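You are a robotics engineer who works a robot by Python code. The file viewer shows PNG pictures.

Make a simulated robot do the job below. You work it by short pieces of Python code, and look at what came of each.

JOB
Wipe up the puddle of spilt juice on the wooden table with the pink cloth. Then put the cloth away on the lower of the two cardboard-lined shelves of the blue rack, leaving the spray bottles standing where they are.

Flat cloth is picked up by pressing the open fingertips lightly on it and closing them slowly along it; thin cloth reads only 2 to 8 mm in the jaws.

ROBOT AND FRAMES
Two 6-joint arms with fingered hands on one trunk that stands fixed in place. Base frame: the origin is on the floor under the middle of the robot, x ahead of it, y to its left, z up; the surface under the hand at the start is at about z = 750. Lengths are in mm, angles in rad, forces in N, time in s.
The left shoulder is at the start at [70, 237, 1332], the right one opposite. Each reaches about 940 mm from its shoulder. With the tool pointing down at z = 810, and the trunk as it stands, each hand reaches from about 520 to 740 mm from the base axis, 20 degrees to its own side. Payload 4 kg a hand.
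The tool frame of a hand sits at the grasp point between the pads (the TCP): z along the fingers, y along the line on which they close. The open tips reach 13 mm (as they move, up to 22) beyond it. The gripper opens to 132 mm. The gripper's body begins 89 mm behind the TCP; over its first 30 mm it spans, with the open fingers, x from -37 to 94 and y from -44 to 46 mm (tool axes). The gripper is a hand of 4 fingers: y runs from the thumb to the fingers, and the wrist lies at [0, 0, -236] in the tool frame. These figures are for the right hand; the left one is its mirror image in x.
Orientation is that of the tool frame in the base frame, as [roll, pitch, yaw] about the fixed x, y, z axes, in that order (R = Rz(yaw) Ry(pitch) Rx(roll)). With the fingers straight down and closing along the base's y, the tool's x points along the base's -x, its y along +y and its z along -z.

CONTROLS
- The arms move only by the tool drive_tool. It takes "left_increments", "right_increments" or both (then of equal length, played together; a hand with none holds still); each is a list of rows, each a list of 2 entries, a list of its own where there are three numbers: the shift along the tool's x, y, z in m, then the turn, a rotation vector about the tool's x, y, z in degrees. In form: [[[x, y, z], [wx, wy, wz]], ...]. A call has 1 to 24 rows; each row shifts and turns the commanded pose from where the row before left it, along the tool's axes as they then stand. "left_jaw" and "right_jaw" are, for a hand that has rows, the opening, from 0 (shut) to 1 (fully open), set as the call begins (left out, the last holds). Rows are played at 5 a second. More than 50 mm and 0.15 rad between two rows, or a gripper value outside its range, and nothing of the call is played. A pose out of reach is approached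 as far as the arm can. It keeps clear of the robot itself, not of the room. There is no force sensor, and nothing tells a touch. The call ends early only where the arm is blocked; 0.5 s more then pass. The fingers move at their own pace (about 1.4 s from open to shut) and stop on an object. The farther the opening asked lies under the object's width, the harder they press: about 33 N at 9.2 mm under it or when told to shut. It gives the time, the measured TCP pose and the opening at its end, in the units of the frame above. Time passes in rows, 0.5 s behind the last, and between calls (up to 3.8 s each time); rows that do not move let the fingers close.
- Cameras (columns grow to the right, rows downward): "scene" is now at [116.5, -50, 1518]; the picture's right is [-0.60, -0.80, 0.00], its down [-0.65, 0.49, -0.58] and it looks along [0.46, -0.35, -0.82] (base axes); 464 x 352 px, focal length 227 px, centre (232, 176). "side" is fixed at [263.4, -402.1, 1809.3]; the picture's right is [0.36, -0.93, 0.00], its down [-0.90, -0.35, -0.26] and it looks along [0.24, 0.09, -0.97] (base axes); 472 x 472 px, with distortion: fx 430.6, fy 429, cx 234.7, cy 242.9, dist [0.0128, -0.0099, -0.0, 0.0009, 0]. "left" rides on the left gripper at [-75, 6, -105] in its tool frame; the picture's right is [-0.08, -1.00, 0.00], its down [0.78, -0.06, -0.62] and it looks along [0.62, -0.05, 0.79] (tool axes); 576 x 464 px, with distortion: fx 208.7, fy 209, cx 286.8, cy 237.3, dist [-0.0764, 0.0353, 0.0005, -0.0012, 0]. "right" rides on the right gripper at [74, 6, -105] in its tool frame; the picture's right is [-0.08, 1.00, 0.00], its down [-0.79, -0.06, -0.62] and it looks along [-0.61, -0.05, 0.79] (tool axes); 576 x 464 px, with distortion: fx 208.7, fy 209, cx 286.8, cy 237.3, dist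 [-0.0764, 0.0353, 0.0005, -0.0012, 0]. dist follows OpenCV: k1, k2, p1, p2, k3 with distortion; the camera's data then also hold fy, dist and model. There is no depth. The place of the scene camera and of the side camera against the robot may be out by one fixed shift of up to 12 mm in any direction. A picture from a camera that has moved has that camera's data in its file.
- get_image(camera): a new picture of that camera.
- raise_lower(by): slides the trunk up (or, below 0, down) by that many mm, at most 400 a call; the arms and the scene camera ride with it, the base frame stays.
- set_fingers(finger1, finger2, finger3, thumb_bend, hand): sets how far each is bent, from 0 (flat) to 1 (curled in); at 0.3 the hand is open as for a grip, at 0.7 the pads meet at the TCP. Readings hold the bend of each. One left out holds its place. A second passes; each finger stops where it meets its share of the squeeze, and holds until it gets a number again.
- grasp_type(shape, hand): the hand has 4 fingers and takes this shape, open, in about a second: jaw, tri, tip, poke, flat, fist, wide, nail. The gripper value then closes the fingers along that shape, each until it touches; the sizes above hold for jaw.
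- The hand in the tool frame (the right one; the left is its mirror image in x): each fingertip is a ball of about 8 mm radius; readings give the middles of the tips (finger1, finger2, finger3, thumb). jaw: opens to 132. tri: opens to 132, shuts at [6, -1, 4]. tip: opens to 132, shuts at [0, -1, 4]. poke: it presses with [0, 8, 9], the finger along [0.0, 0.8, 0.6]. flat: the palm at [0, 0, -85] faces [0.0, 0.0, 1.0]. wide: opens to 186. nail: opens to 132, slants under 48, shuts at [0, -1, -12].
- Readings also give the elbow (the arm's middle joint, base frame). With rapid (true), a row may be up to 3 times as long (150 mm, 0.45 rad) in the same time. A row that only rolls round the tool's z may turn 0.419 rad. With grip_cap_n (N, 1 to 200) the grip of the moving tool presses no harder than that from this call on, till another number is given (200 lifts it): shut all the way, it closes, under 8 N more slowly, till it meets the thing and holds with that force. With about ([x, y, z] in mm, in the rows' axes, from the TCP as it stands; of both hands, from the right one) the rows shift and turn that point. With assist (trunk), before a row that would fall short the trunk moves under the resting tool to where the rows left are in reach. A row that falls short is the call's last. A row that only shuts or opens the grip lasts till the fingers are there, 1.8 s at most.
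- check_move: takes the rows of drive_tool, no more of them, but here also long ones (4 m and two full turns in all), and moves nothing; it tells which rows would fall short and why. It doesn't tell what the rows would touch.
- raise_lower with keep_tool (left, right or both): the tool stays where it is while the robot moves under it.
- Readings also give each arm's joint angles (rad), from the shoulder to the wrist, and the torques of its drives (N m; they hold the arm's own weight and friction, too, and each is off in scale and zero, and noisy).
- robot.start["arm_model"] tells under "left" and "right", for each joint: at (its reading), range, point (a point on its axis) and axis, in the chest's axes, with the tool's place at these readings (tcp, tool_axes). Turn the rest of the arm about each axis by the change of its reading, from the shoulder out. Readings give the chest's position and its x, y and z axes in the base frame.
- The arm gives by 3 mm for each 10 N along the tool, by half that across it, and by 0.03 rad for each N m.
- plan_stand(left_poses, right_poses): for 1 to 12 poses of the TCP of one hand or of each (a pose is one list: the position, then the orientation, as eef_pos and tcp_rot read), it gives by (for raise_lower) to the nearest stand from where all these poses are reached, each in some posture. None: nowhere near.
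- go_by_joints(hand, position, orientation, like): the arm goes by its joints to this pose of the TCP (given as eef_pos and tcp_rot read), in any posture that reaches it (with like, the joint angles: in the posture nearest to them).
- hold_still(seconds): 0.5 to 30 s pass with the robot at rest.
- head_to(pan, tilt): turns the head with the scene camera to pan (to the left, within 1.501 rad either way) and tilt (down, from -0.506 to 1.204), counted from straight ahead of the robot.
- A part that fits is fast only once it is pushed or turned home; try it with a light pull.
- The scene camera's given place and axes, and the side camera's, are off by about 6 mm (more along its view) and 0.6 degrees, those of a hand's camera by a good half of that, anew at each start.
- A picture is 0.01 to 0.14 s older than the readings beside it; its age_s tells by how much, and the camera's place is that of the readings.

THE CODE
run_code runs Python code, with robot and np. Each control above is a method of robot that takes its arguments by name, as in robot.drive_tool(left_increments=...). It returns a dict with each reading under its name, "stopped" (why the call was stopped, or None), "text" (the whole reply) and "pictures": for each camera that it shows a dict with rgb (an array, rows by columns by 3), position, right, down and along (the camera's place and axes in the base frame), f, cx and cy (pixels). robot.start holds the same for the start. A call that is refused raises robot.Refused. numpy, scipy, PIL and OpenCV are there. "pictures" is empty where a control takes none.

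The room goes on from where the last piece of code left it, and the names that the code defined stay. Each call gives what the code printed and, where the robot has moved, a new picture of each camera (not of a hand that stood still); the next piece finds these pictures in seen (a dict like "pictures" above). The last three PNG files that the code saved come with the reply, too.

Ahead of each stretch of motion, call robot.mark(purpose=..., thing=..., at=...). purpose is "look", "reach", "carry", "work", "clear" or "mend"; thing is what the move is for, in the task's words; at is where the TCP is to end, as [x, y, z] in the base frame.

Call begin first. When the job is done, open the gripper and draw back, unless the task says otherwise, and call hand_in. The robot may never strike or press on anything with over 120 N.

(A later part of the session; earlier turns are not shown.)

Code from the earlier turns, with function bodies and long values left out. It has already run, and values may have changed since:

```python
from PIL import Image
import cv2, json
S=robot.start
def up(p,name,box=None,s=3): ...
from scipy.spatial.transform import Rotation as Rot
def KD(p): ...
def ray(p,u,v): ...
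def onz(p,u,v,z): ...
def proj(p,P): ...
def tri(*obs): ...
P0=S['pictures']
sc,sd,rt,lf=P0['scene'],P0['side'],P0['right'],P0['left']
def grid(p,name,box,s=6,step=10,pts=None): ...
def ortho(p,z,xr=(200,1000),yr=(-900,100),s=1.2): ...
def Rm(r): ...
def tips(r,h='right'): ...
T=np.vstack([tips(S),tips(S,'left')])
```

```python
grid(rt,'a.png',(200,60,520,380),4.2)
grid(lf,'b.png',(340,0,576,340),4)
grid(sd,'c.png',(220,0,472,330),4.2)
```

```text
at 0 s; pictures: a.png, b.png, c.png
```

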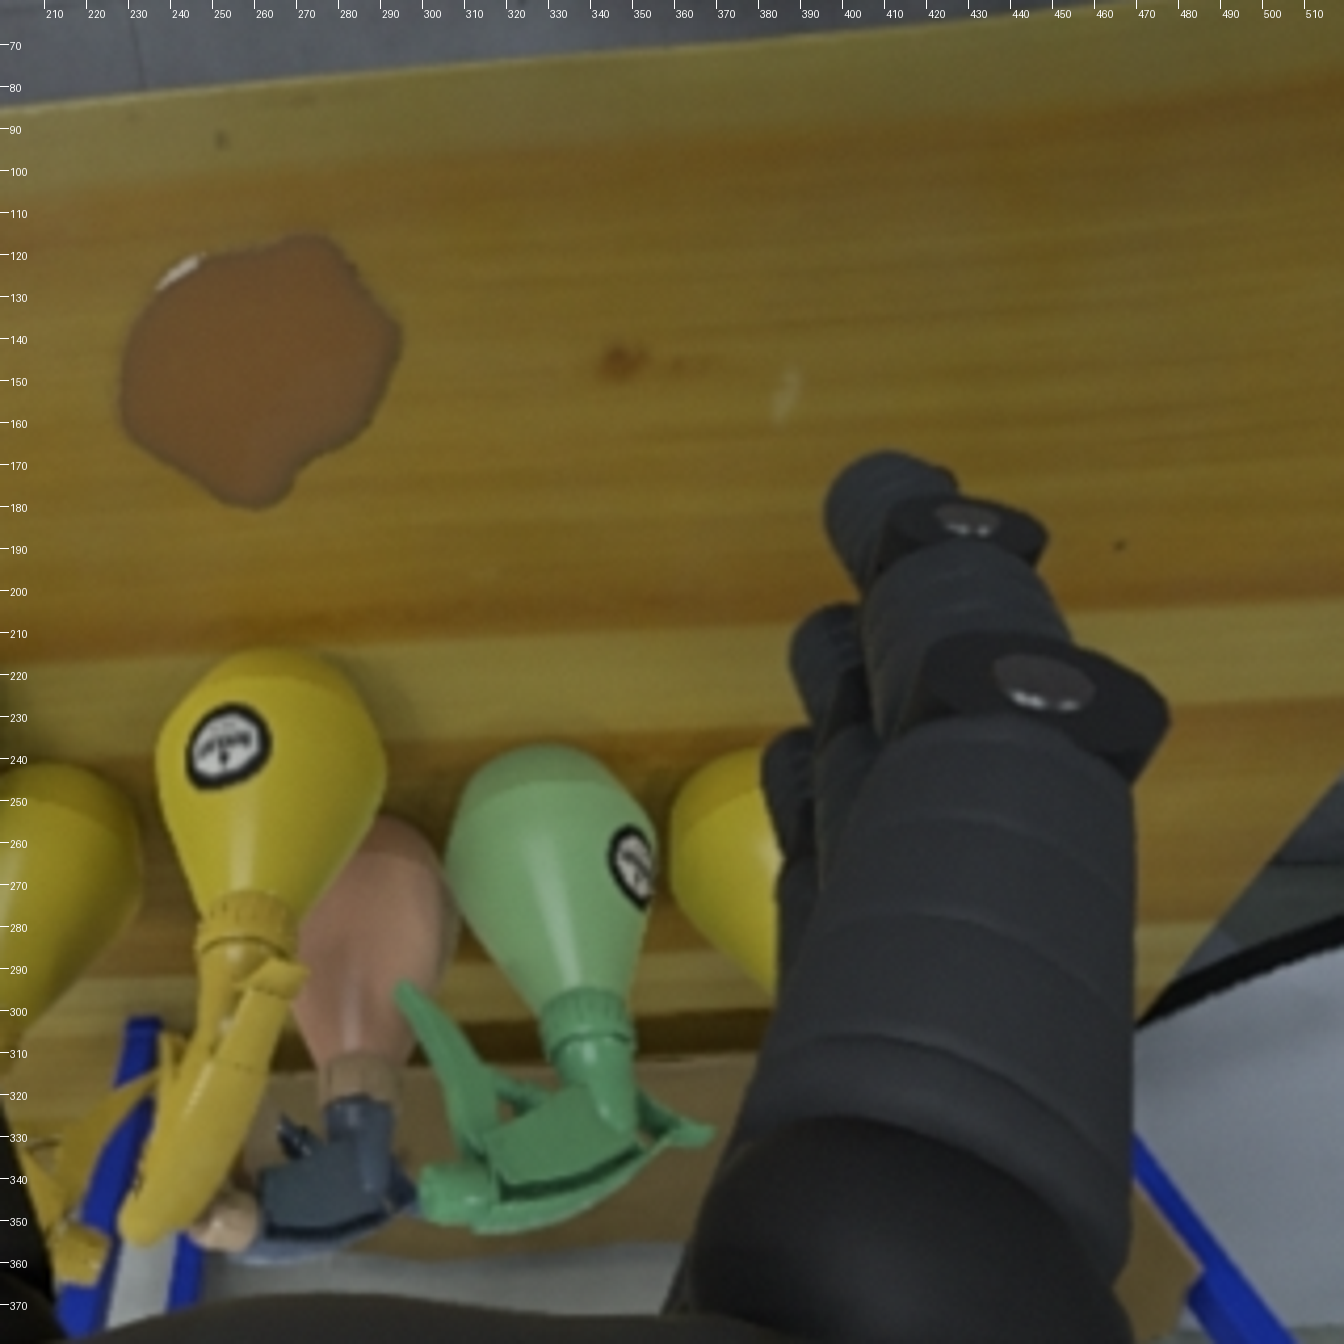

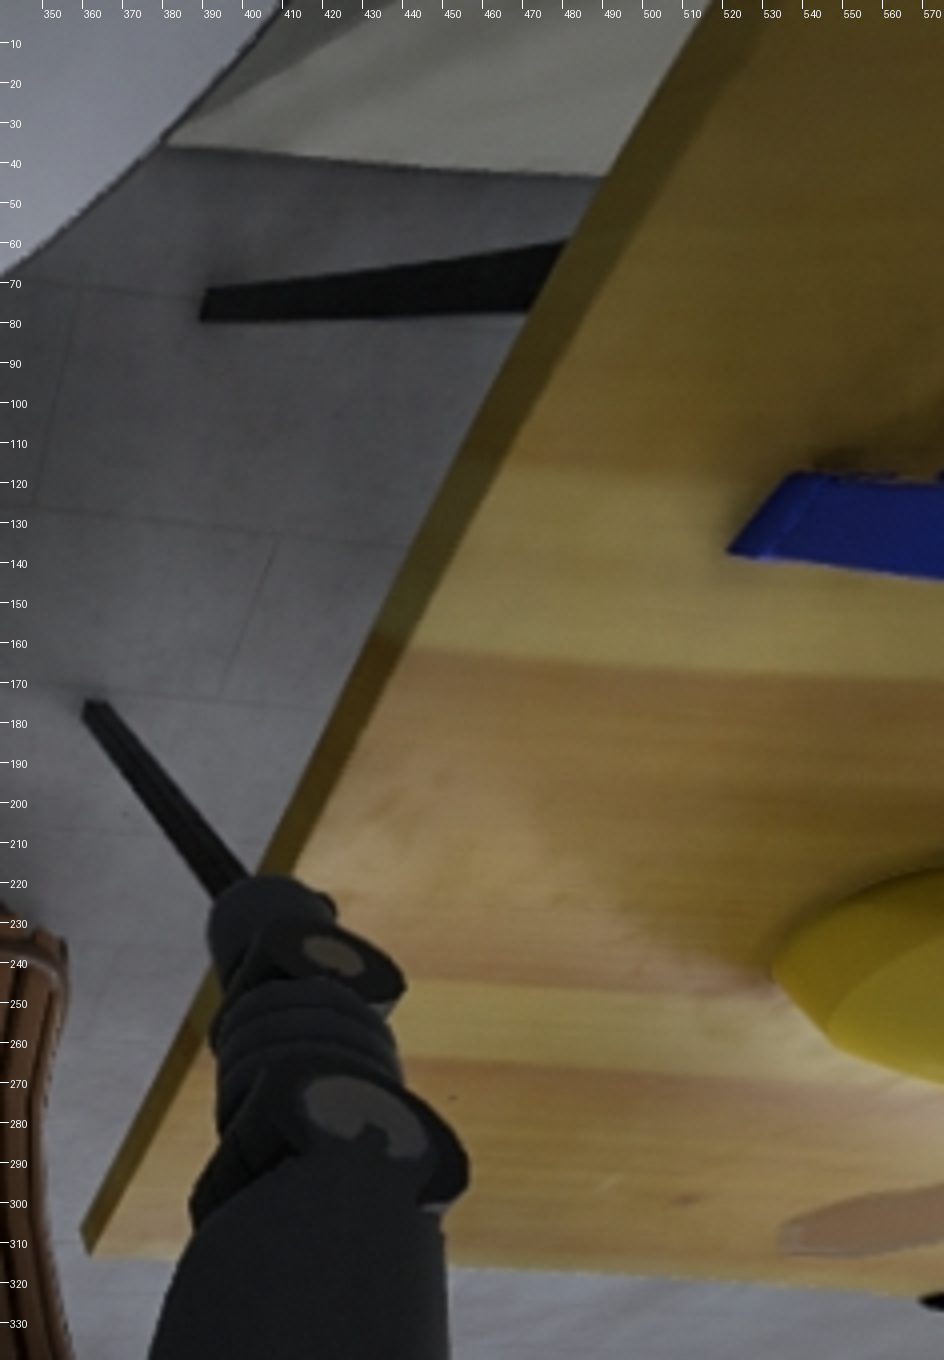

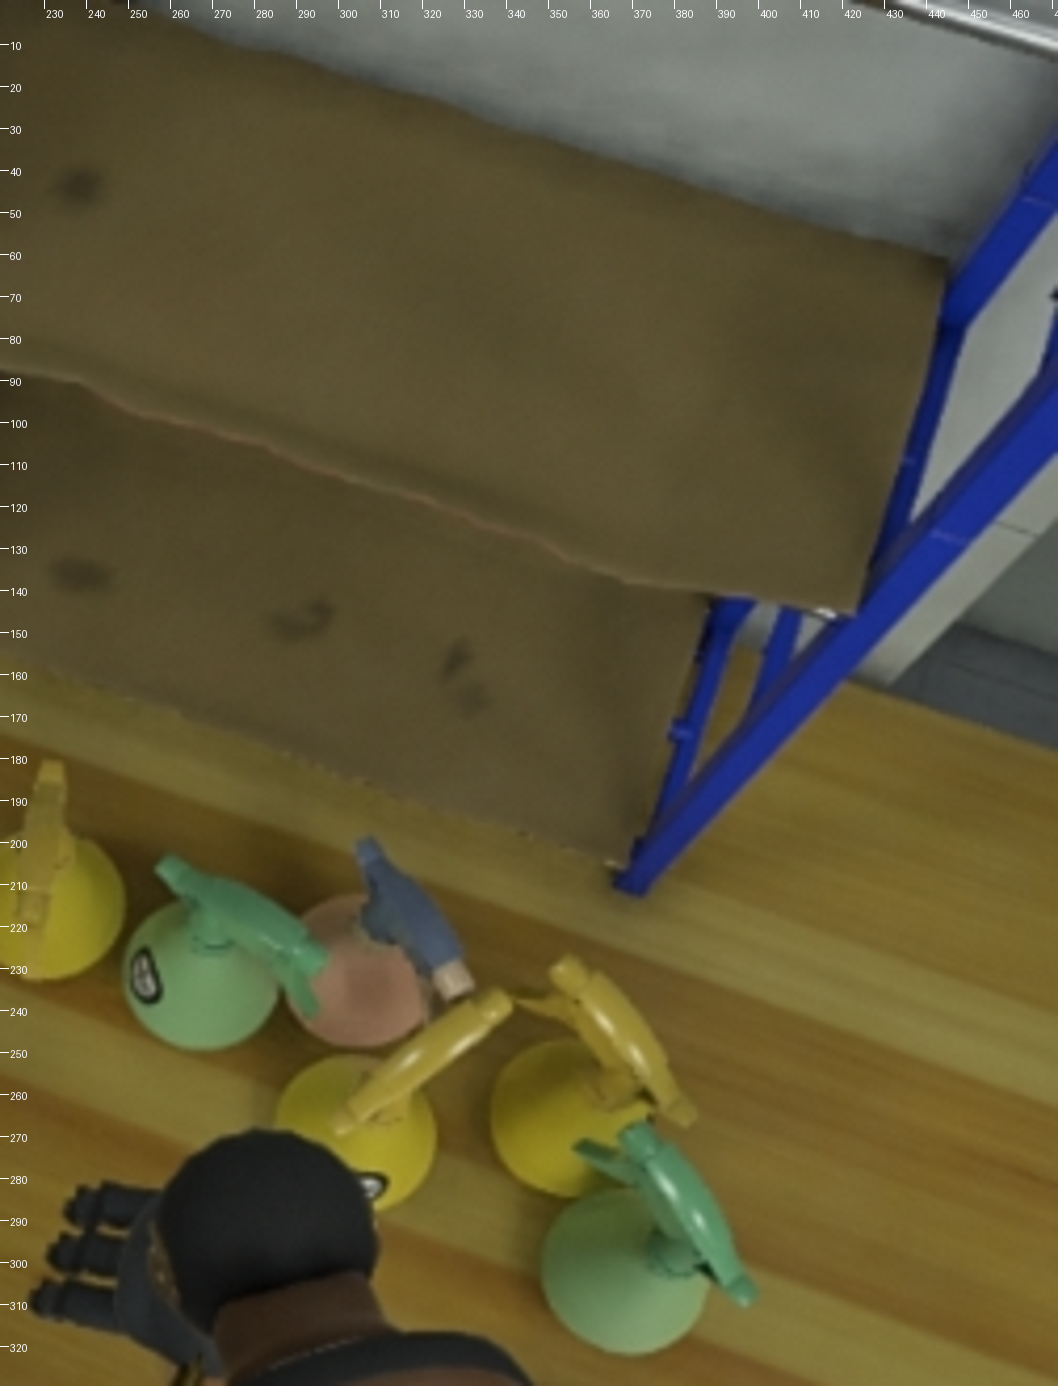

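```python
from scipy.optimize import least_squares
obs={
'speck':dict(sd=(167.2,246.4),sc=(192.8,222.3),rt=(466,189.2),lf=(452.5,273.8)),
'light':dict(sd=(210.5,290.8),sc=(235.5,213.3),rt=(386.7,153.5),lf=(492,295.5)),
'knot':dict(sc=(250,207.2),rt=(347.3,145.5),lf=(510.7,299.3)),
'corner':dict(sd=(81.8,284.3),lf=(362,313)),
'footL':dict(sd=(183.5,147),sc=(141,181),lf=(521,137.3)),
'footR':dict(sd=(368.5,211.5),rt=(233.7,301.7)),
'glabel':dict(sd=(254,232),sc=(220.7,168.2),rt=(350.5,266)),
'ylabel':dict(sd=(307.5,282),rt=(253.7,237)),
'st1':dict(sd=(238.5,136.5),sc=(163.5,149.7)),
'st2':dict(sd=(292,146.5),sc=(189,133)),
'st3':dict(sd=(328,156.3),sc=(206,123.3)),
'ust':dict(sd=(238,44),sc=(132.3,83.5)),
'uFR':dict(sd=(423,145.5),sc=(246,53)),
'uFL':dict(sd=(176,75),sc=(120,111)),
'gtail':dict(sd=(258,206),sc=(213.5,147.3),rt=(368,329)),
'gnoz':dict(sd=(296,228),sc=(240,135.5),rt=(300,344)),
'gtrig':dict(sd=(294,240.5),sc=(240,147),rt=(295,294)),
'y1tail':dict(sd=(232,181),sc=(190,152)),
'y1noz':dict(sd=(227,219),sc=(212,159)),
'clFR':dict(sd=(408.5,360),sc=(322,149.3),rt=(68,187)),
'y2noz':dict(sd=(339,237),sc=(256.5,121.5),rt=(232,352)),
'y2tail':dict(sd=(301,268),sc=(258,148),rt=(267,291)),
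'pnoz':dict(sd=(329,235),sc=(251.5,125),rt=(252,351)),
'y3noz':dict(sd=(353,229),sc=(256,116),rt=(218,360)),
}
known=[('sd',T[0],(230.5,309.3)),('sd',T[1],(234.8,298.5)),('sd',T[2],(238.8,288)),('sd',T[7],(71.5,86.5)),('sd',T[6],(7.5,74)),('sd',T[5],(12.5,66)),
('sc',T[0],(265,182)),('sc',T[1],(260,177)),('sc',T[2],(255,172)),('sc',T[3],(294,154.5))]
cams=dict(sd=sd,sc=sc,rt=rt,lf=lf);cn=list(cams)
def corr(p,c):
    q=dict(p);A=np.array([p['right'],p['down'],p['along']],float).T
    q['position']=np.array(p['position'])+A@c[:3]
    B=A@Rot.from_rotvec(np.radians(c[3:6])).as_matrix()
    q['right'],q['down'],q['along']=B.T;return q
names=list(obs)
X0=np.array([tri(*[(cams[c],*uv) for c,uv in obs[n].items()])[0] for n in names])
sig=dict(sd=[8,8,10,.5,.5,.5],sc=[8,8,10,.5,.5,.5],rt=[2.5,2.5,3,.3,.3,.3],lf=[2.5,2.5,3,.3,.3,.3])
tabl=['speck','light','knot','corner','footL','footR']
def res(x):
    C={c:corr(cams[c],x[6*i:6*i+6]) for i,c in enumerate(cn)};X=x[25:].reshape(-1,3);r=[]
    for i,c in enumerate(cn): r+=list(x[6*i:6*i+6]/sig[c])
    for n,P in zip(names,X):
        w=.6 if n in tabl[:4] else 1.2
        for c,uv in obs[n].items(): r+=list((proj(C[c],P)[0]-uv)/w)
        if n in tabl: r.append((P[2]-x[24])/.5)
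    for c,P,uv in known: r+=list((proj(C[c],P)[0]-uv)/.8)
    return np.array(r)
sol=least_squares(res,np.r_[np.zeros(24),750,X0.ravel()],loss='soft_l1')
x=sol.x;CC={c:x[6*i:6*i+6] for i,c in enumerate(cn)};C0={c:corr(cams[c],CC[c]) for c in cn}
print('table z',x[24],np.sqrt(np.mean(sol.fun**2)));print({c:CC[c].round(2) for c in cn})
for n,P in zip(names,x[25:].reshape(-1,3)): print(n,P.round(1),[ (c,(proj(C0[c],P)[0]-uv).round(1).tolist()) for c,uv in obs[n].items()])
```

```text
table z 752.2905060807301 0.423008210827113
{'sd': array([ 3.28, -2.97,  7.19,  0.27,  0.3 ,  0.31]), 'sc': array([ 1.49, -0.66,  3.81, -0.04,  0.56, -0.13]), 'rt': array([ 2.82,  0.53,  0.55, -0.03,  0.08, -0.28]), 'lf': array([-0.5 , -0.19, -0.06, -0.02, -0.05, -0.19])}
speck [ 465.2 -149.3  752.3] [('sd', [-0.2, 0.1]), ('sc', [-0.0, -0.2]), ('rt', [-0.1, 0.1]), ('lf', [-0.2, 0.2])]
light [ 400.1 -293.8  752.4] [('sd', [0.1, -0.0]), ('sc', [0.1, -0.1]), ('rt', [0.1, -0.2]), ('lf', [0.1, -0.7])]
knot [ 386.3 -352.5  752.2] [('sc', [0.2, 0.1]), ('rt', [0.1, 0.1]), ('lf', [0.0, 0.1])]
corner [301.6   7.7 752.2] [('sd', [0.0, -0.1]), ('lf', [0.0, 0.3])]
footL [736.8 -79.6 752.3] [('sd', [-0.2, -0.4]), ('sc', [1.4, 0.6]), ('lf', [-0.0, -0.1])]
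footR [ 737.9 -596.7  752.3] [('sd', [0.0, 0.0]), ('rt', [0.0, 0.0])]
glabel [ 560.9 -344.5  817.5] [('sd', [0.0, -0.1]), ('sc', [0.1, -0.0]), ('rt', [0.0, -0.0])]
ylabel [ 493.9 -498.   810.5] [('sd', [-1.9, -1.0]), ('rt', [-1.1, -0.1])]
st1 [ 792.8 -216.3  801.9] [('sd', [-0.0, -0.1]), ('sc', [0.1, 0.0])]
st2 [ 817.5 -354.2  798.3] [('sd', [-0.0, -0.1]), ('sc', [0.1, 0.1])]
st3 [ 823.4 -449.   800. ] [('sd', [-0.0, -0.1]), ('sc', [0.1, 0.1])]
ust [ 823.9 -199.7 1096.8] [('sd', [0.1, 0.2]), ('sc', [-0.3, -0.1])]
uFR [ 727.7 -583.7 1117. ] [('sd', [0.0, 0.0]), ('sc', [-0.0, -0.0])]
uFL [ 713.4 -117.1 1101.1] [('sd', [0.2, 0.4]), ('sc', [-0.6, -0.2])]
gtail [ 591.8 -337.7  912. ] [('sd', [0.0, 0.0]), ('sc', [-0.1, 0.3]), ('rt', [-0.0, 0.1])]
gnoz [ 563.4 -433.7  941.3] [('sd', [1.2, 0.6]), ('sc', [-0.3, -0.8]), ('rt', [0.7, -0.2])]
gtrig [ 559.8 -438.6  869.4] [('sd', [0.1, -0.3]), ('sc', [0.6, 1.4]), ('rt', [0.0, 0.2])]
y1tail [ 629.  -262.1  906. ] [('sd', [0.0, 0.0]), ('sc', [-0.0, -0.0])]
y1noz [ 529.  -289.7  944.6] [('sd', [0.1, 0.2]), ('sc', [-0.4, -0.1])]
clFR [ 412.1 -786.   761.4] [('sd', [0.0, 0.8]), ('sc', [-0.8, 0.3]), ('rt', [-0.0, 0.4])]
y2noz [ 576.1 -522.   943.9] [('sd', [0.7, 0.4]), ('sc', [-0.3, 0.6]), ('rt', [0.3, 0.2])]
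y2tail [ 495.  -468.8  911.2] [('sd', [-0.6, -0.7]), ('sc', [0.9, -0.5]), ('rt', [-0.2, -0.2])]
pnoz [ 573.7 -497.   943.9] [('sd', [-1.2, -0.7]), ('sc', [-0.0, 0.2]), ('rt', [-0.8, -0.0])]
y3noz [ 603.3 -546.7  942.8] [('sd', [1.8, 1.0]), ('sc', [0.4, -0.2]), ('rt', [1.7, 0.1])]
at 0 s; pictures: none, as the robot has not moved
```

```python
AM=S['arm_model']['right'];q0=np.array(AM['at']);PT=np.array(AM['point']);AX=np.array(AM['axis']);RG=np.array(AM['range'])
print(np.array(AM['tool_axes']))
def fk(q,chest=np.array(S['chest position'])):
    R=np.eye(3);t=np.zeros(3);pts=[]
    for i in range(7):
        pts.append(R@PT[i]+t+chest)
        if i==2: continue
        Ri=Rot.from_rotvec(AX[i]/np.linalg.norm(AX[i])*(q[i]-q0[i])).as_matrix()
        t=t+R@(PT[i]-Ri@PT[i]);R=R@Ri
    return R@np.array(AM['tcp'])+t+chest,R@np.array(AM['tool_axes']).T,np.array(pts)
idx=[0,1,3,4,5,6]
def ik(p,R,qs,dz=0):
    ch=np.array(S['chest position'])+[0,0,dz]
    def f(v):
        q=np.zeros(7);q[idx]=v;P,Q,_=fk(q,ch)
        return np.r_[P-p,200*Rot.from_matrix(Q@R.T).as_rotvec()]
    s=least_squares(f,np.clip(np.array(qs)[idx],RG[idx,0]+1e-3,RG[idx,1]-1e-3),bounds=(RG[idx,0],RG[idx,1]))
    q=np.zeros(7);q[idx]=s.x;return q,np.linalg.norm(s.fun),fk(q,ch)[2]
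RD=np.diag([-1.,1,-1])
def ori(tilt=0,yaw=0,roll=0):
    return Rot.from_euler('z',yaw,degrees=True).as_matrix()@Rot.from_euler('y',-tilt,degrees=True).as_matrix()@RD@Rot.from_euler('z',roll,degrees=True).as_matrix()
for p,o in [((360,-705,780),(0,0,0)),((385,-480,780),(0,0,0)),((385,-400,780),(0,0,0)),((420,-170,880),(20,0,0)),((810,-190,850),(45,0,0)),((810,-210,850),(45,-15,0)),((810,-210,850),(50,-25,0)),((810,-210,850),(40,-20,0))]:
    for dz in (0,-100):
        q,e,pts=ik(np.array(p),ori(*o),q0,dz);print(p,o,dz,q.round(2),round(e,1),'elbow',pts[3].round(),'wrist',pts[5].round())
Image.fromarray(ortho(C0['sd'],800,(450,1000),(-750,50),1.7)).save('a.png')
Image.fromarray(ortho(C0['sc'],800,(450,1000),(-750,50),1.7)).save('b.png')
Image.fromarray(ortho(C0['rt'],760,(260,560),(-850,-380),3)).save('c.png')
```

```text
[[-1.e+00 -3.e-04 -1.e-04]
 [-3.e-04  1.e+00  5.e-04]
 [ 1.e-04  5.e-04 -1.e+00]]
(360, -705, 780) (0, 0, 0) 0 [-0.08  1.01  0.    1.06 -2.03  1.24  1.12] 0.0 elbow [  86. -540. 1140.] wrist [ 360. -705. 1016.]
(360, -705, 780) (0, 0, 0) -100 [-0.42  1.41  0.    1.31 -1.61  1.12  1.29] 0.0 elbow [  74. -589. 1166.] wrist [ 360. -705. 1016.]
(385, -480, 780) (0, 0, 0) 0 [-0.21  0.79  0.    1.7  -2.37  1.46  1.66] 0.0 elbow [  48. -489. 1078.] wrist [ 385. -480. 1016.]
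(385, -480, 780) (0, 0, 0) -100 [-0.28  1.12  0.    1.92 -2.09  1.45  1.88] 0.0 elbow [  56. -558. 1072.] wrist [ 385. -480. 1016.]
(385, -400, 780) (0, 0, 0) 0 [-0.19  0.58  0.    1.83 -2.57  1.6   1.71] 0.0 elbow [  44. -432. 1031.] wrist [ 385. -400. 1016.]
(385, -400, 780) (0, 0, 0) -100 [-0.18  0.81  0.    2.05 -2.34  1.73  1.92] 0.0 elbow [  57. -495.  982.] wrist [ 385. -400. 1016.]
(420, -170, 880) (20, 0, 0) 0 [-0.22  0.06  0.    2.25 -2.86  1.67  1.63] 50.7 elbow [  22. -256.  976.] wrist [ 342. -245. 1098.]
(420, -170, 880) (20, 0, 0) -100 [-0.05  0.05  0.    2.43 -2.86  2.01  1.71] 47.3 elbow [  81. -253.  873.] wrist [ 340. -242. 1098.]
(810, -190, 850) (45, 0, 0) 0 [ 0.63  0.01  0.    0.88 -2.86  0.71  1.36] 36.6 elbow [ 305. -238. 1060.] wrist [ 644. -239. 1006.]
(810, -190, 850) (45, 0, 0) -100 [ 0.63  0.03  0.    1.18 -2.86  1.01  1.43] 43.4 elbow [ 305. -245.  960.] wrist [ 644. -250. 1008.]
(810, -210, 850) (45, -15, 0) 0 [ 0.63  0.04  0.    0.86 -2.86  0.69  1.55] 67.8 elbow [ 306. -249. 1061.] wrist [ 644. -258. 1003.]
(810, -210, 850) (45, -15, 0) -100 [ 0.62  0.06  0.    1.18 -2.86  1.01  1.62] 74.1 elbow [ 304. -259.  960.] wrist [ 643. -269. 1008.]
(810, -210, 850) (50, -25, 0) 0 [ 0.59  0.04  0.    0.86 -2.86  0.55  1.62] 93.5 elbow [ 296. -248. 1053.] wrist [ 632. -257.  983.]
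(810, -210, 850) (50, -25, 0) -100 [ 0.58  0.07  0.    1.21 -2.86  0.92  1.7 ] 100.8 elbow [ 292. -261.  950.] wrist [ 632. -271.  993.]
(810, -210, 850) (40, -20, 0) 0 [ 0.7   0.04  0.    0.78 -2.86  0.79  1.64] 77.9 elbow [ 325. -251. 1079.] wrist [ 662. -263. 1019.]
(810, -210, 850) (40, -20, 0) -100 [ 0.69  0.07  0.    1.12 -2.86  1.11  1.72] 83.4 elbow [ 320. -261.  975.] wrist [ 660. -273. 1024.]
at 0 s; pictures: a.png, b.png, c.png
```

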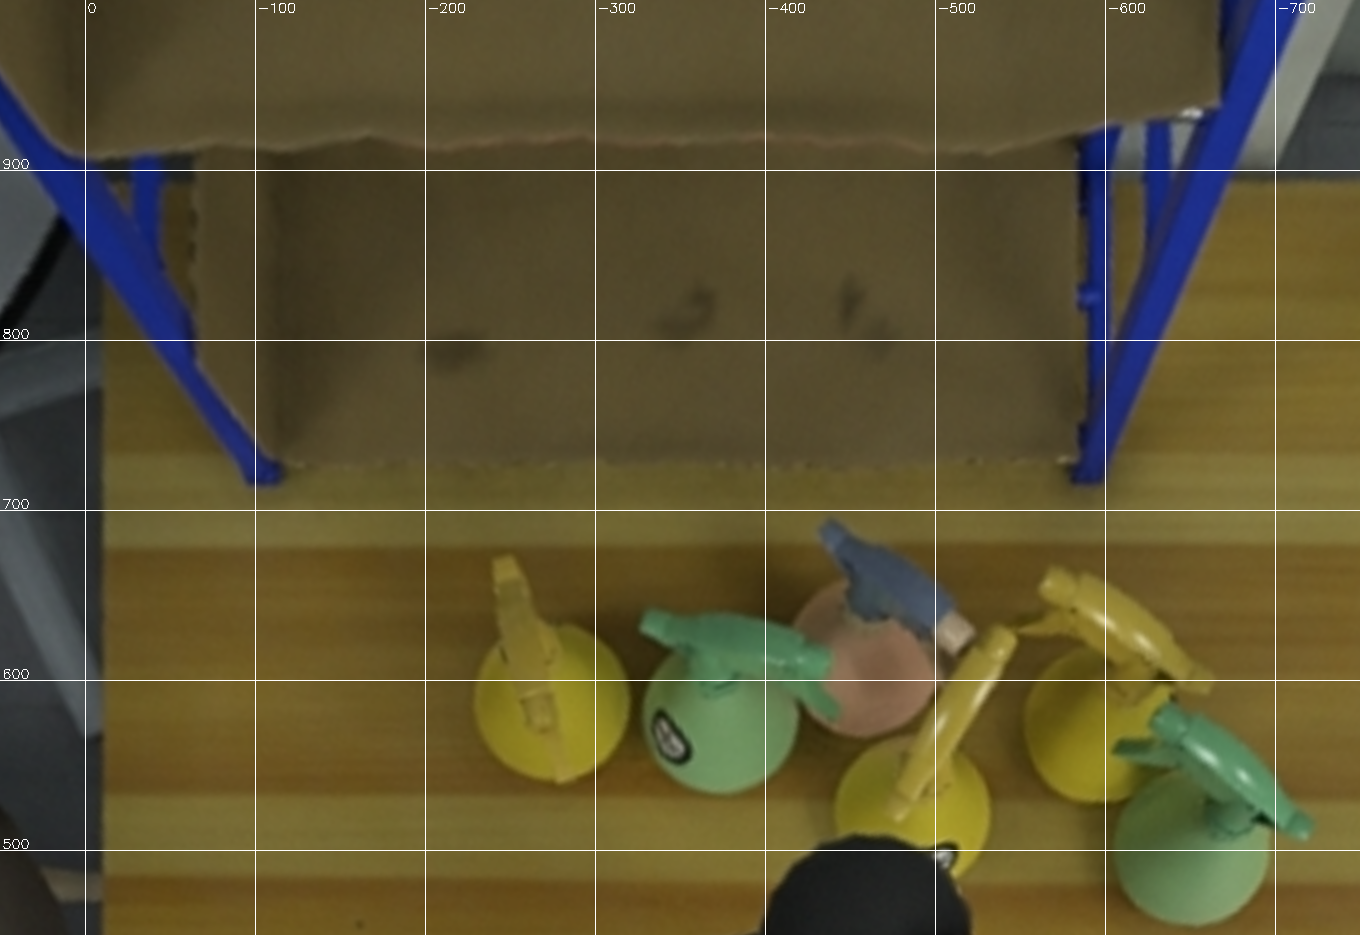

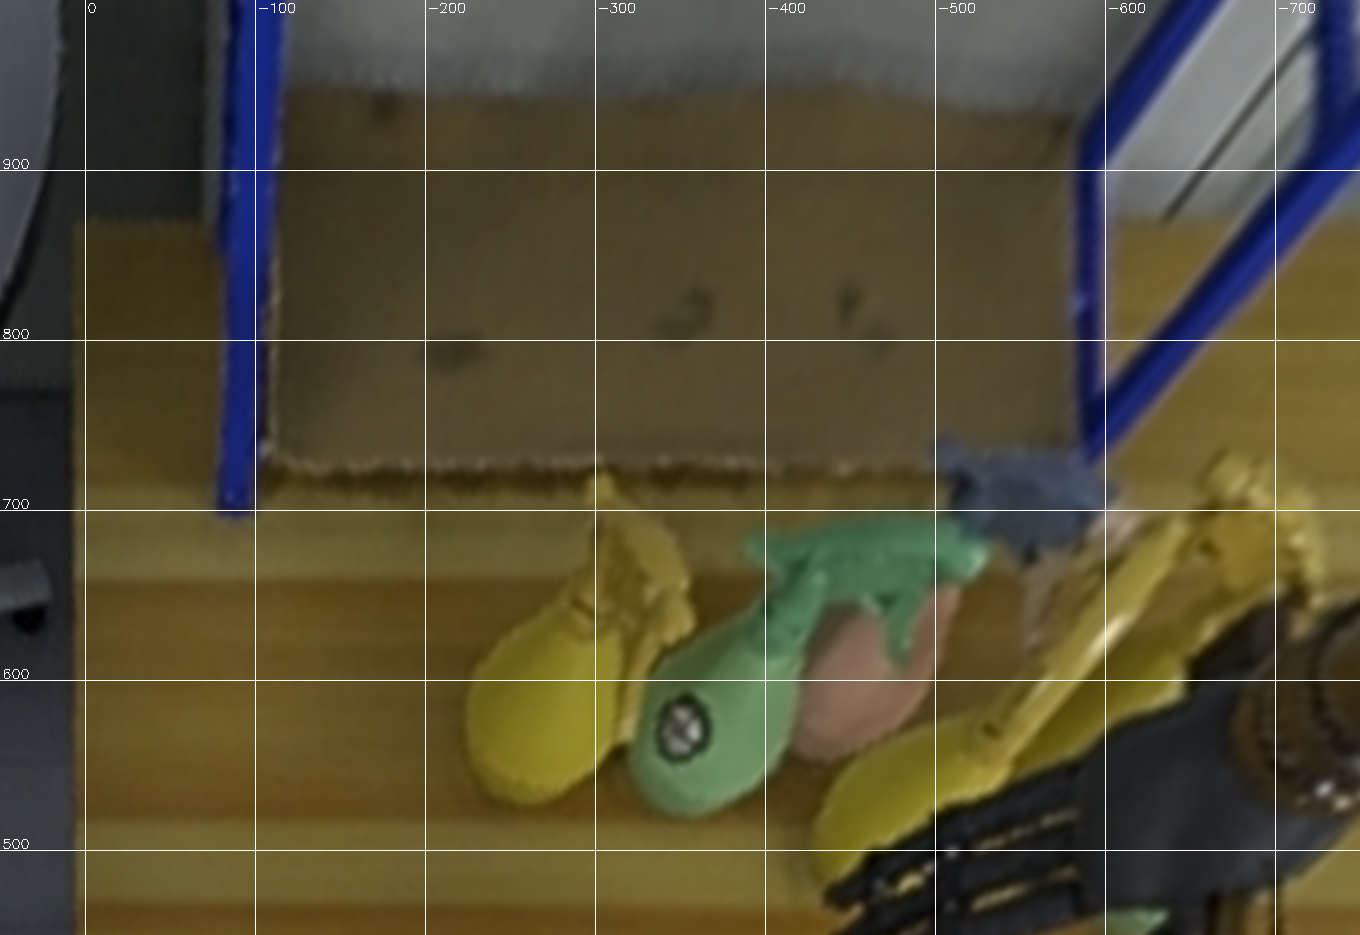

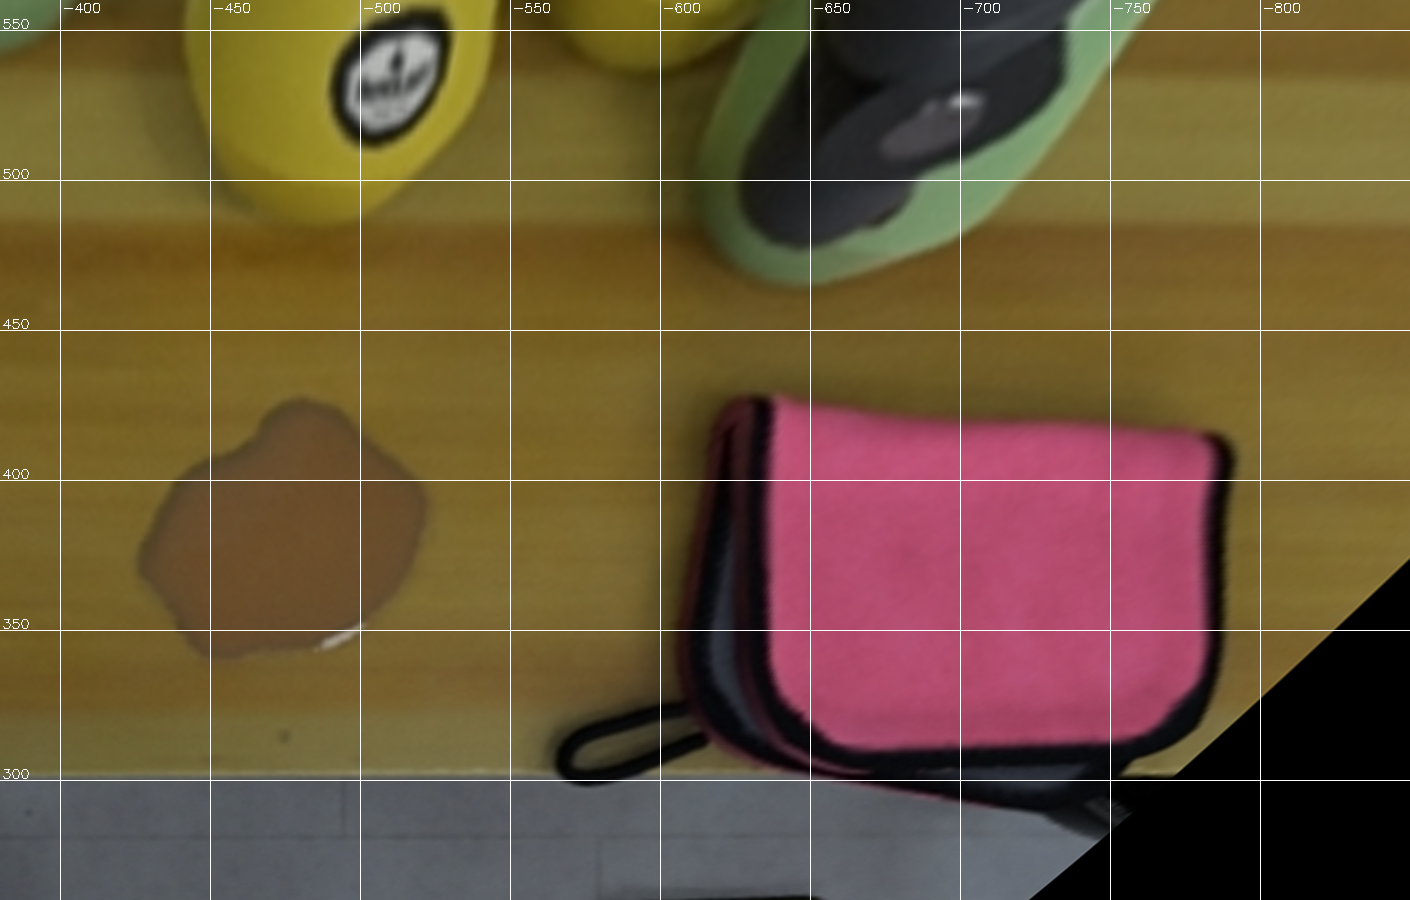

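```python
from scipy.interpolate import CubicSpline, PchipInterpolator
from scipy.spatial.transform import RotationSpline
cmd=dict(p=np.array(S['right_eef_pos']),R=Rm(S['right_tcp_rot']))
def torows(poses,p=None,R=None):
    p=cmd['p'] if p is None else p;R=cmd['R'] if R is None else R;rows=[]
    for P,Q in poses:
        rows.append([(R.T@(np.array(P)-p)/1000).tolist(),np.degrees(Rot.from_matrix(R.T@Q).as_rotvec()).tolist()]);p,R=np.array(P,float),Q
    return rows
def path(wps,n,ease=(True,True),p=None,R=None):
    p=cmd['p'] if p is None else p;R=cmd['R'] if R is None else R
    Ps=np.array([p]+[w[0] for w in wps],float);Rs=Rot.from_matrix([R]+[w[1] for w in wps])
    ang=(Rs[:-1].inv()*Rs[1:]).magnitude()
    s=np.r_[0,np.cumsum(np.sqrt(np.linalg.norm(np.diff(Ps,axis=0),axis=1)**2+(250*ang)**2)+1e-6)];s/=s[-1]
    t=(np.arange(n)+.5)/n;v=np.ones(n)
    if ease[0]: v*=np.sin(np.minimum(t/.3,1)*np.pi/2)
    if ease[1]: v*=np.sin(np.minimum((1-t)/.3,1)*np.pi/2)
    u=np.minimum(np.cumsum(v)/v.sum(),1)
    f=PchipInterpolator(s,Ps);g=RotationSpline(s,Rs)
    return [(f(a),g(a).as_matrix()) for a in u]
def show(r):
    e=np.array(r['right_eef_pos'])-cmd['p'];er=Rot.from_matrix(Rm(r['right_tcp_rot'])@cmd['R'].T).as_rotvec()
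    print('t',r['time_s'],'stop',r['stopped'],'pos',r['right_eef_pos'],'err',e.round(1),er.round(3),'gap',r['right_finger_gap'])
    print('  tips',r['right_fingertips'],'bend',r['right_bend']);print('  q',r['right_joint angles'],'tau',r['right_joint torques'],'chest',r['chest position'])
def drive(poses,jaw=None,**kw):
    rows=torows(poses);a=dict(right_increments=rows,**kw)
    if jaw is not None:a['right_jaw']=jaw
    r=robot.drive_tool(**a);cmd['p'],cmd['R']=np.array(poses[-1][0],float),poses[-1][1];show(r);return r
RG0=ori(0,-2,0)
ps=path([((368,-600,915),ori(0,-1,0)),((364,-688,860),RG0),((363,-703,815),RG0)],12)
print(max(np.linalg.norm(r[0]) for r in torows(ps)))
ck=robot.check_move(right_increments=torows(ps));print(ck['text'])
```

```text
0.03651418121004779
right hand would fall short: row 1, 2, 3, 4, 5, 6, 7, 8 (row 1: the arm can't take that pose from this posture; short by 5.0 mm and 0.0 rad; another posture of the arm reaches the last pose; with assist the robot looks for a place from which the rows are in reach)
right fingertips at the last pose, as now bent (base frame): [[342.0, -630.0, 810.0], [365.0, -631.0, 810.0], [388.0, -632.0, 810.0], [359.0, -780.0, 811.0]]
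at 0 s; pictures: scene, side
```

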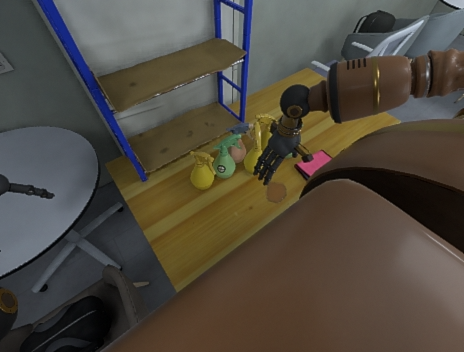

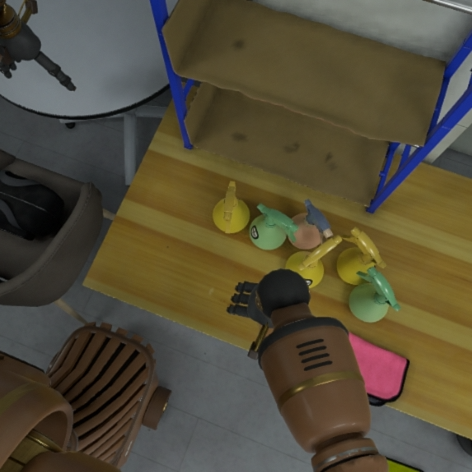

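```python
def trace(ps,q,dz=0,pr=True):
    out=[]
    for P,Q in ps:
        q,e,pts=ik(np.array(P),Q,q,dz);out.append((q,e,pts))
        if pr:print(np.round(P),q.round(2),round(e,1),'elbow',pts[3].round())
    return out
print(fk(np.array(S['right_joint angles']))[0])
_=trace(ps,q0)
for wp in ([((378,-470,890),ori(0,0,0)),((368,-600,835),RG0),((363,-703,815),RG0)],
           [((378,-500,870),ori(0,0,0)),((368,-630,830),RG0),((363,-703,815),RG0)],
           [((378,-450,890),ori(0,0,0)),((372,-520,835),RG0),((363,-703,815),RG0)],):
    ps=path(wp,13);print();_=trace(ps,q0)
    print(robot.check_move(right_increments=torows(ps))['text'])
```

```text
[ 376.72140306 -438.7557758   954.15802302]
[ 378. -446.  954.] [-0.43  1.57  0.    2.11 -1.8   1.21  2.15] 0.8 elbow [  98. -594. 1319.]
[ 376. -467.  952.] [-0.43  1.57  0.    2.05 -1.78  1.22  2.09] 6.8 elbow [  98. -594. 1319.]
[ 374. -497.  947.] [-0.44  1.57  0.    1.97 -1.74  1.22  2.01] 13.6 elbow [  98. -594. 1318.]
[ 372. -530.  938.] [-0.46  1.57  0.    1.87 -1.71  1.2   1.9 ] 18.1 elbow [  97. -594. 1318.]
[ 370. -562.  929.] [-0.49  1.57  0.    1.76 -1.66  1.17  1.8 ] 19.6 elbow [  97. -594. 1317.]
[ 368. -593.  918.] [-0.52  1.57  0.    1.66 -1.62  1.12  1.69] 18.2 elbow [  96. -594. 1316.]
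[ 367. -625.  905.] [-0.55  1.57  0.    1.57 -1.56  1.07  1.58] 13.6 elbow [  96. -594. 1315.]
[ 365. -657.  888.] [-0.61  1.57  0.    1.47 -1.5   0.99  1.48] 4.7 elbow [  95. -594. 1314.]
[ 364. -683.  867.] [-0.39  1.35  0.    1.37 -1.7   1.15  1.39] 0.0 elbow [  69. -585. 1248.]
[ 364. -696.  844.] [-0.25  1.22  0.    1.27 -1.84  1.22  1.3 ] 0.0 elbow [  69. -572. 1203.]
[ 363. -702.  823.] [-0.18  1.13  0.    1.19 -1.92  1.25  1.24] 0.0 elbow [  74. -560. 1177.]
[ 363. -703.  815.] [-0.15  1.11  0.    1.16 -1.94  1.25  1.22] 0.0 elbow [  76. -556. 1169.]

[ 378. -441.  948.] [-0.57  1.77  0.    2.11 -1.73  0.99  2.22] 0.0 elbow [ 134. -587. 1376.]
[ 378. -447.  929.] [-0.67  1.86  0.    2.08 -1.71  0.86  2.23] 0.0 elbow [ 158. -579. 1392.]
[ 378. -459.  905.] [-0.79  1.94  0.    2.02 -1.69  0.72  2.23] 0.0 elbow [ 183. -570. 1400.]
[ 378. -476.  885.] [-0.87  1.97  0.    1.95 -1.66  0.64  2.19] 0.0 elbow [ 195. -566. 1397.]
[ 376. -500.  869.] [-0.92  1.95  0.    1.88 -1.62  0.6   2.1 ] 0.0 elbow [ 194. -568. 1388.]
[ 374. -529.  857.] [-0.95  1.93  0.    1.79 -1.54  0.58  1.98] 0.0 elbow [ 189. -572. 1379.]
[ 371. -561.  846.] [-0.99  1.91  0.    1.7  -1.43  0.55  1.83] 0.0 elbow [ 187. -573. 1371.]
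[ 368. -593.  837.] [-1.05  1.92  0.    1.6  -1.27  0.52  1.66] 0.0 elbow [ 191. -573. 1366.]
[ 367. -623.  829.] [-1.12  1.94  0.    1.49 -1.06  0.49  1.45] 0.0 elbow [ 200. -570. 1361.]
[ 365. -653.  823.] [-1.15  1.93  0.    1.41 -0.93  0.48  1.3 ] 5.7 elbow [ 197. -571. 1355.]
[ 364. -679.  818.] [-1.15  1.9   0.    1.36 -0.89  0.49  1.21] 14.1 elbow [ 187. -575. 1350.]
[ 363. -697.  816.] [-1.15  1.88  0.    1.33 -0.86  0.49  1.16] 20.0 elbow [ 182. -577. 1348.]
[ 363. -703.  815.] [-1.15  1.87  0.    1.31 -0.85  0.49  1.14] 22.1 elbow [ 180. -578. 1347.]
right hand would fall short: row 10, 11, 12 (row 10: joint 1 at its end (1 is at the shoulder); short by 10.0 mm and 0.0 rad; another posture of the arm reaches the last pose; with assist the robot looks for a place from which the rows are in reach)
right fingertips at the last pose, as now bent (base frame): [[342.0, -630.0, 810.0], [365.0, -631.0, 810.0], [388.0, -632.0, 810.0], [359.0, -780.0, 811.0]]

[ 378. -441.  948.] [-0.56  1.76  0.    2.11 -1.73  1.    2.21] 0.0 elbow [ 131. -588. 1372.]
[ 378. -450.  931.] [-0.65  1.83  0.    2.07 -1.71  0.89  2.21] 0.0 elbow [ 150. -582. 1386.]
[ 378. -464.  906.] [-0.77  1.9   0.    2.01 -1.69  0.76  2.19] 0.0 elbow [ 172. -575. 1394.]
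[ 378. -483.  883.] [-0.87  1.95  0.    1.93 -1.65  0.65  2.15] 0.0 elbow [ 190. -569. 1393.]
[ 378. -505.  867.] [-0.93  1.96  0.    1.86 -1.59  0.59  2.07] 0.0 elbow [ 197. -567. 1388.]
[ 376. -531.  856.] [-0.97  1.95  0.    1.78 -1.51  0.56  1.95] 0.0 elbow [ 195. -569. 1381.]
[ 374. -561.  846.] [-1.    1.93  0.    1.69 -1.4   0.54  1.81] 0.0 elbow [ 192. -571. 1373.]
[ 371. -593.  839.] [-1.05  1.93  0.    1.6  -1.26  0.52  1.65] 0.0 elbow [ 193. -572. 1367.]
[ 368. -624.  831.] [-1.11  1.94  0.    1.49 -1.06  0.49  1.44] 0.0 elbow [ 200. -570. 1361.]
[ 366. -654.  824.] [-1.15  1.93  0.    1.41 -0.92  0.49  1.29] 5.0 elbow [ 198. -571. 1355.]
[ 365. -680.  819.] [-1.15  1.9   0.    1.36 -0.88  0.49  1.2 ] 13.7 elbow [ 188. -575. 1351.]
[ 363. -697.  816.] [-1.15  1.88  0.    1.33 -0.86  0.49  1.15] 19.9 elbow [ 182. -577. 1348.]
[ 363. -703.  815.] [-1.15  1.87  0.    1.31 -0.85  0.49  1.14] 22.1 elbow [ 180. -578. 1347.]
right hand would fall short: row 10, 11, 12 (row 10: joint 1 at its end (1 is at the shoulder); short by 8.0 mm and 0.0 rad; another posture of the arm reaches the last pose; with assist the robot looks for a place from which the rows are in reach)
right fingertips at the last pose, as now bent (base frame): [[342.0, -630.0, 810.0], [365.0, -631.0, 810.0], [388.0, -631.0, 810.0], [359.0, -780.0, 811.0]]

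[ 378. -439.  947.] [-0.59  1.8   0.    2.11 -1.72  0.96  2.23] 0.0 elbow [ 140. -585. 1382.]
[ 378. -441.  926.] [-0.71  1.92  0.    2.08 -1.7   0.8   2.26] 0.0 elbow [ 173. -573. 1404.]
[ 378. -447.  900.] [-0.85  2.02  0.    2.03 -1.7   0.64  2.3 ] 0.0 elbow [ 207. -558. 1412.]
[ 377. -460.  874.] [-0.96  2.08  0.    1.96 -1.68  0.53  2.3 ] 0.0 elbow [ 229. -549. 1406.]
[ 375. -487.  850.] [-1.04  2.07  0.    1.87 -1.62  0.46  2.21] 0.0 elbow [ 234. -550. 1393.]
[ 372. -518.  835.] [-1.08  2.05  0.    1.78 -1.51  0.43  2.06] 0.0 elbow [ 229. -554. 1381.]
[ 370. -548.  829.] [-1.1   2.01  0.    1.7  -1.39  0.43  1.9 ] 0.0 elbow [ 220. -560. 1373.]
[ 368. -578.  824.] [-1.13  1.99  0.    1.61 -1.23  0.43  1.7 ] 0.0 elbow [ 215. -563. 1367.]
[ 367. -611.  820.] [-1.15  1.97  0.    1.52 -1.07  0.44  1.51] 1.9 elbow [ 209. -566. 1360.]
[ 365. -644.  817.] [-1.15  1.93  0.    1.44 -0.98  0.46  1.35] 8.4 elbow [ 197. -571. 1355.]
[ 364. -675.  815.] [-1.15  1.9   0.    1.38 -0.91  0.48  1.23] 15.0 elbow [ 187. -575. 1350.]
[ 363. -695.  815.] [-1.15  1.88  0.    1.33 -0.87  0.49  1.16] 20.2 elbow [ 182. -577. 1348.]
[ 363. -703.  815.] [-1.15  1.87  0.    1.31 -0.85  0.49  1.14] 22.1 elbow [ 180. -578. 1347.]
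right hand would fall short: row 10, 11, 12 (row 10: joint 1 at its end (1 is at the shoulder); short by 29.0 mm and 0.0 rad; another posture of the arm reaches the last pose; with assist the robot looks for a place from which the rows are in reach)
right fingertips at the last pose, as now bent (base frame): [[342.0, -630.0, 810.0], [365.0, -631.0, 810.0], [388.0, -631.0, 810.0], [359.0, -780.0, 811.0]]
at 0 s; pictures: scene, side
```

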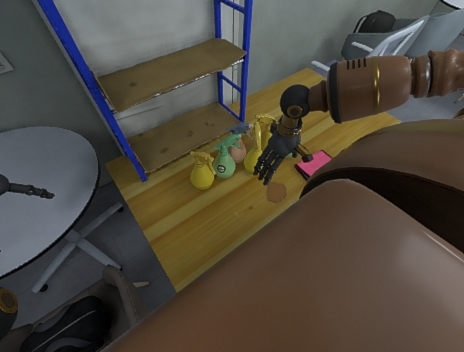

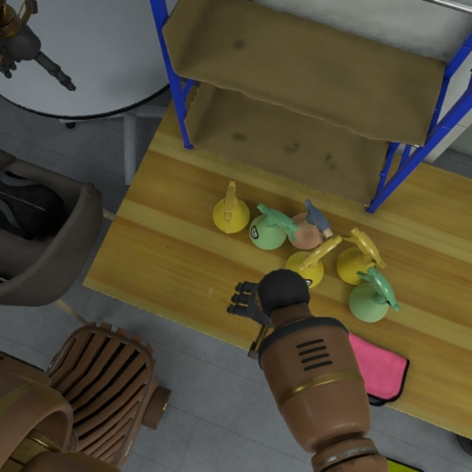

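```python
for nm,a,b in [('g2noz',(sd,370,270),None),]:pass
bott={'y1':(586,-274),'g1':(578,-373),'pk':(612,-458),'y2':(520,-486),'y3':(574,-597),'g2':(502,-651)}
heads={'y1':((629,-262,906),(529,-290,944)),'g1':((592,-338,912),(563,-434,941)),'pk':((655,-432,910),(574,-497,944)),'y2':((495,-469,911),(576,-522,944)),'y3':((555,-630,910),(603,-547,943)),'g2':((480,-690,910),(535,-600,943))}
OS=[]
for k,(bx,by) in bott.items():
    for z,r in ((790,47),(815,40),(840,30),(865,20),(890,18),(910,18)):OS.append((bx,by,z,r))
    a,b=map(np.array,heads[k])
    for t in np.linspace(0,1,7):
        p=a+(b-a)*t+[0,0,16*np.sin(np.pi*t)];OS.append((*p,10+4*np.sin(np.pi*t)))
    for t in np.linspace(0,1,4):
        p=a+(b-a)*(.8+.2*t);OS.append((p[0],p[1],930-60*t,8))
OS=np.array(OS,float)
BX={'upper':((713,-600,1070),(950,-80,1110)),'postL':((728,-100,752),(762,-78,1500)),'postR':((728,-606,752),(762,-584,1500)),'flap':((727,-112,800),(945,-90,900)),'back':((940,-600,752),(960,-80,1500)),'lower':((727,-590,752),(945,-90,802)),'table':((301,-1300,700),(925,8,752))}
def handS(gap=5):
    h=[(0,0,-236,40),(0,0,-200,40),(0,0,-165,40),(0,0,-125,47),(74,6,-105,25),(55,6,-140,18)]
    y=gap/2+8
    for x in(-23,0,23):h+=[(x,y,6,9),(x,(y+45)/2+12,-35,12),(x,38,-80,13)]
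    h+=[(0,-y,6,9),(0,-(y+45)/2-12,-35,13),(0,-38,-80,14)]
    return np.array(h,float)
def robS(q,dz=0,gap=5):
    P,Q,pts=fk(q,np.array(S['chest position'])+[0,0,dz]);H=handS(gap)
    L=[np.c_[H[:,:3]@Q.T+P,H[:,3]]];w,e=pts[5],pts[3];u=(e-w)/np.linalg.norm(e-w)
    L.append(np.array([[*(w+u*d),r] for d,r in((50,35),(115,62),(150,62),(190,62),(230,60),(290,50),(343,55))]))
    return np.vstack(L),P
def clear(Sp):
    d={'bottles':(np.linalg.norm(Sp[:,None,:3]-OS[None,:,:3],axis=2)-Sp[:,None,3]-OS[None,:,3]).min()}
    for k,(lo,hi) in BX.items():
        d[k]=(np.linalg.norm(np.maximum(np.maximum(lo-Sp[:,:3],Sp[:,:3]-hi),0),axis=1)-Sp[:,3]).min()
    return d
qN=np.array([-0.15,1.11,0,1.16,-1.94,1.25,1.22]);qF=qN.copy();qF[4]+=np.pi;qF[5]*=-1;qF[6]-=np.pi
for qe in (qN,qF):
    print('posture',qe.round(2))
    for t in np.linspace(0,1,11):
        Sp,P=robS(q0+(qe-q0)*t,gap=132);a,b=np.array(S['right_eef_pos']),np.array([363,-703,815.]);u=(b-a)/np.linalg.norm(b-a)
        print(P.round(),'dev',np.linalg.norm(np.cross(P-a,u)).round(),'bottles',clear(Sp)['bottles'].round())
import itertools
for name,qs in (('noflip',np.array([.6,.1,0,.9,-2.6,.7,1.4])),('flip',np.array([.6,0,0,.9,0,-.7,-1.6]))):
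    best=[]
    for y,tilt,yaw,roll,dz in itertools.product((-195,-215,-240),(35,42,50),((15,25,35) if name=='noflip' else (-25,-15,-5)),(0,45,90),(0,30)):
        R=ori(tilt,yaw,yaw+roll);qq=qs.copy();qq[6]+=np.radians(roll)
        q,e,pts=ik(np.array([815,y,850.]),R,qq,dz)
        if e>1 or abs(q[4])>2.8 or q[3]<.3:continue
        c=clear(robS(q,dz,40)[0]);c.pop('lower');c.pop('table');k=min(c,key=c.get);best.append((round(c[k]),k,y,tilt,yaw,roll,dz,q.round(2).tolist(),round(c['bottles'])))
    best.sort(reverse=True);print(name);[print(b) for b in best[:8]]
```

```text
posture [-0.15  1.11  0.    1.16 -1.94  1.25  1.22]
[ 377. -439.  954.] dev 2.0 bottles 113.0
[ 398. -474.  950.] dev 24.0 bottles 87.0
[ 413. -510.  944.] dev 45.0 bottles 53.0
[ 422. -545.  937.] dev 60.0 bottles 32.0
[ 426. -578.  928.] dev 69.0 bottles 38.0
[ 425. -609.  916.] dev 72.0 bottles 39.0
[ 420. -638.  902.] dev 69.0 bottles 48.0
[ 410. -662.  884.] dev 61.0 bottles 57.0
[ 397. -682.  864.] dev 46.0 bottles 49.0
[ 382. -696.  841.] dev 26.0 bottles 51.0
[ 364. -705.  816.] dev 2.0 bottles 60.0
posture [-0.15  1.11  0.    1.16  1.2  -1.25 -1.92]
[ 377. -439.  954.] dev 2.0 bottles 113.0
[ 423. -394.  965.] dev 44.0 bottles 46.0
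[ 489. -382.  999.] dev 108.0 bottles 31.0
[ 559. -414. 1041.] dev 189.0 bottles 44.0
[ 611. -490. 1074.] dev 266.0 bottles 77.0
[ 630. -593. 1082.] dev 315.0 bottles 66.0
[ 609. -696. 1056.] dev 319.0 bottles 43.0
[ 556. -770. 1000.] dev 273.0 bottles 46.0
[ 485. -797.  927.] dev 189.0 bottles 3.0
[ 416. -771.  859.] dev 90.0 bottles 24.0
[ 364. -705.  816.] dev 2.0 bottles 60.0
noflip
(32, 'bottles', -195, 50, 35, 90, 30, [0.86, 0.09, 0.0, 0.35, -2.18, 0.69, 2.48], 32)
(32, 'bottles', -195, 50, 35, 45, 30, [0.86, 0.09, 0.0, 0.35, -2.18, 0.69, 1.7], 32)
(31, 'bottles', -195, 50, 35, 0, 30, [0.86, 0.09, 0.0, 0.35, -2.18, 0.69, 0.91], 31)
(27, 'upper', -240, 42, 15, 90, 30, [0.74, 0.07, 0.0, 0.65, -2.76, 0.71, 2.91], 37)
(27, 'upper', -240, 42, 15, 45, 30, [0.74, 0.07, 0.0, 0.65, -2.76, 0.71, 2.13], 37)
(27, 'upper', -240, 42, 15, 0, 30, [0.74, 0.07, 0.0, 0.65, -2.76, 0.71, 1.34], 27)
(27, 'bottles', -240, 50, 35, 90, 0, [0.8, 0.16, 0.0, 0.55, -2.22, 0.82, 2.59], 27)
(27, 'bottles', -240, 50, 35, 45, 0, [0.8, 0.16, 0.0, 0.55, -2.22, 0.82, 1.81], 27)
flip
(46, 'flap', -240, 50, -25, 0, 30, [0.72, -0.11, 0.0, 0.59, -0.78, -0.65, -1.06], 55)
(46, 'flap', -240, 50, -25, 0, 0, [0.68, -0.12, 0.0, 0.77, -0.69, -0.74, -1.19], 55)
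(41, 'bottles', -240, 50, -15, 0, 30, [0.65, -0.07, 0.0, 0.73, -0.5, -0.58, -1.25], 41)
(41, 'bottles', -240, 50, -15, 0, 0, [0.62, -0.07, 0.0, 0.87, -0.43, -0.68, -1.33], 41)
(40, 'flap', -215, 50, -5, 0, 30, [0.62, -0.06, 0.0, 0.78, -0.24, -0.54, -1.41], 46)
(38, 'bottles', -215, 50, -5, 0, 0, [0.59, -0.06, 0.0, 0.92, -0.21, -0.65, -1.45], 38)
(35, 'flap', -215, 50, -15, 0, 30, [0.66, -0.11, 0.0, 0.71, -0.57, -0.59, -1.19], 61)
(35, 'flap', -215, 50, -15, 0, 0, [0.63, -0.11, 0.0, 0.86, -0.5, -0.68, -1.29], 58)
at 0 s; pictures: none, as the robot has not moved
```

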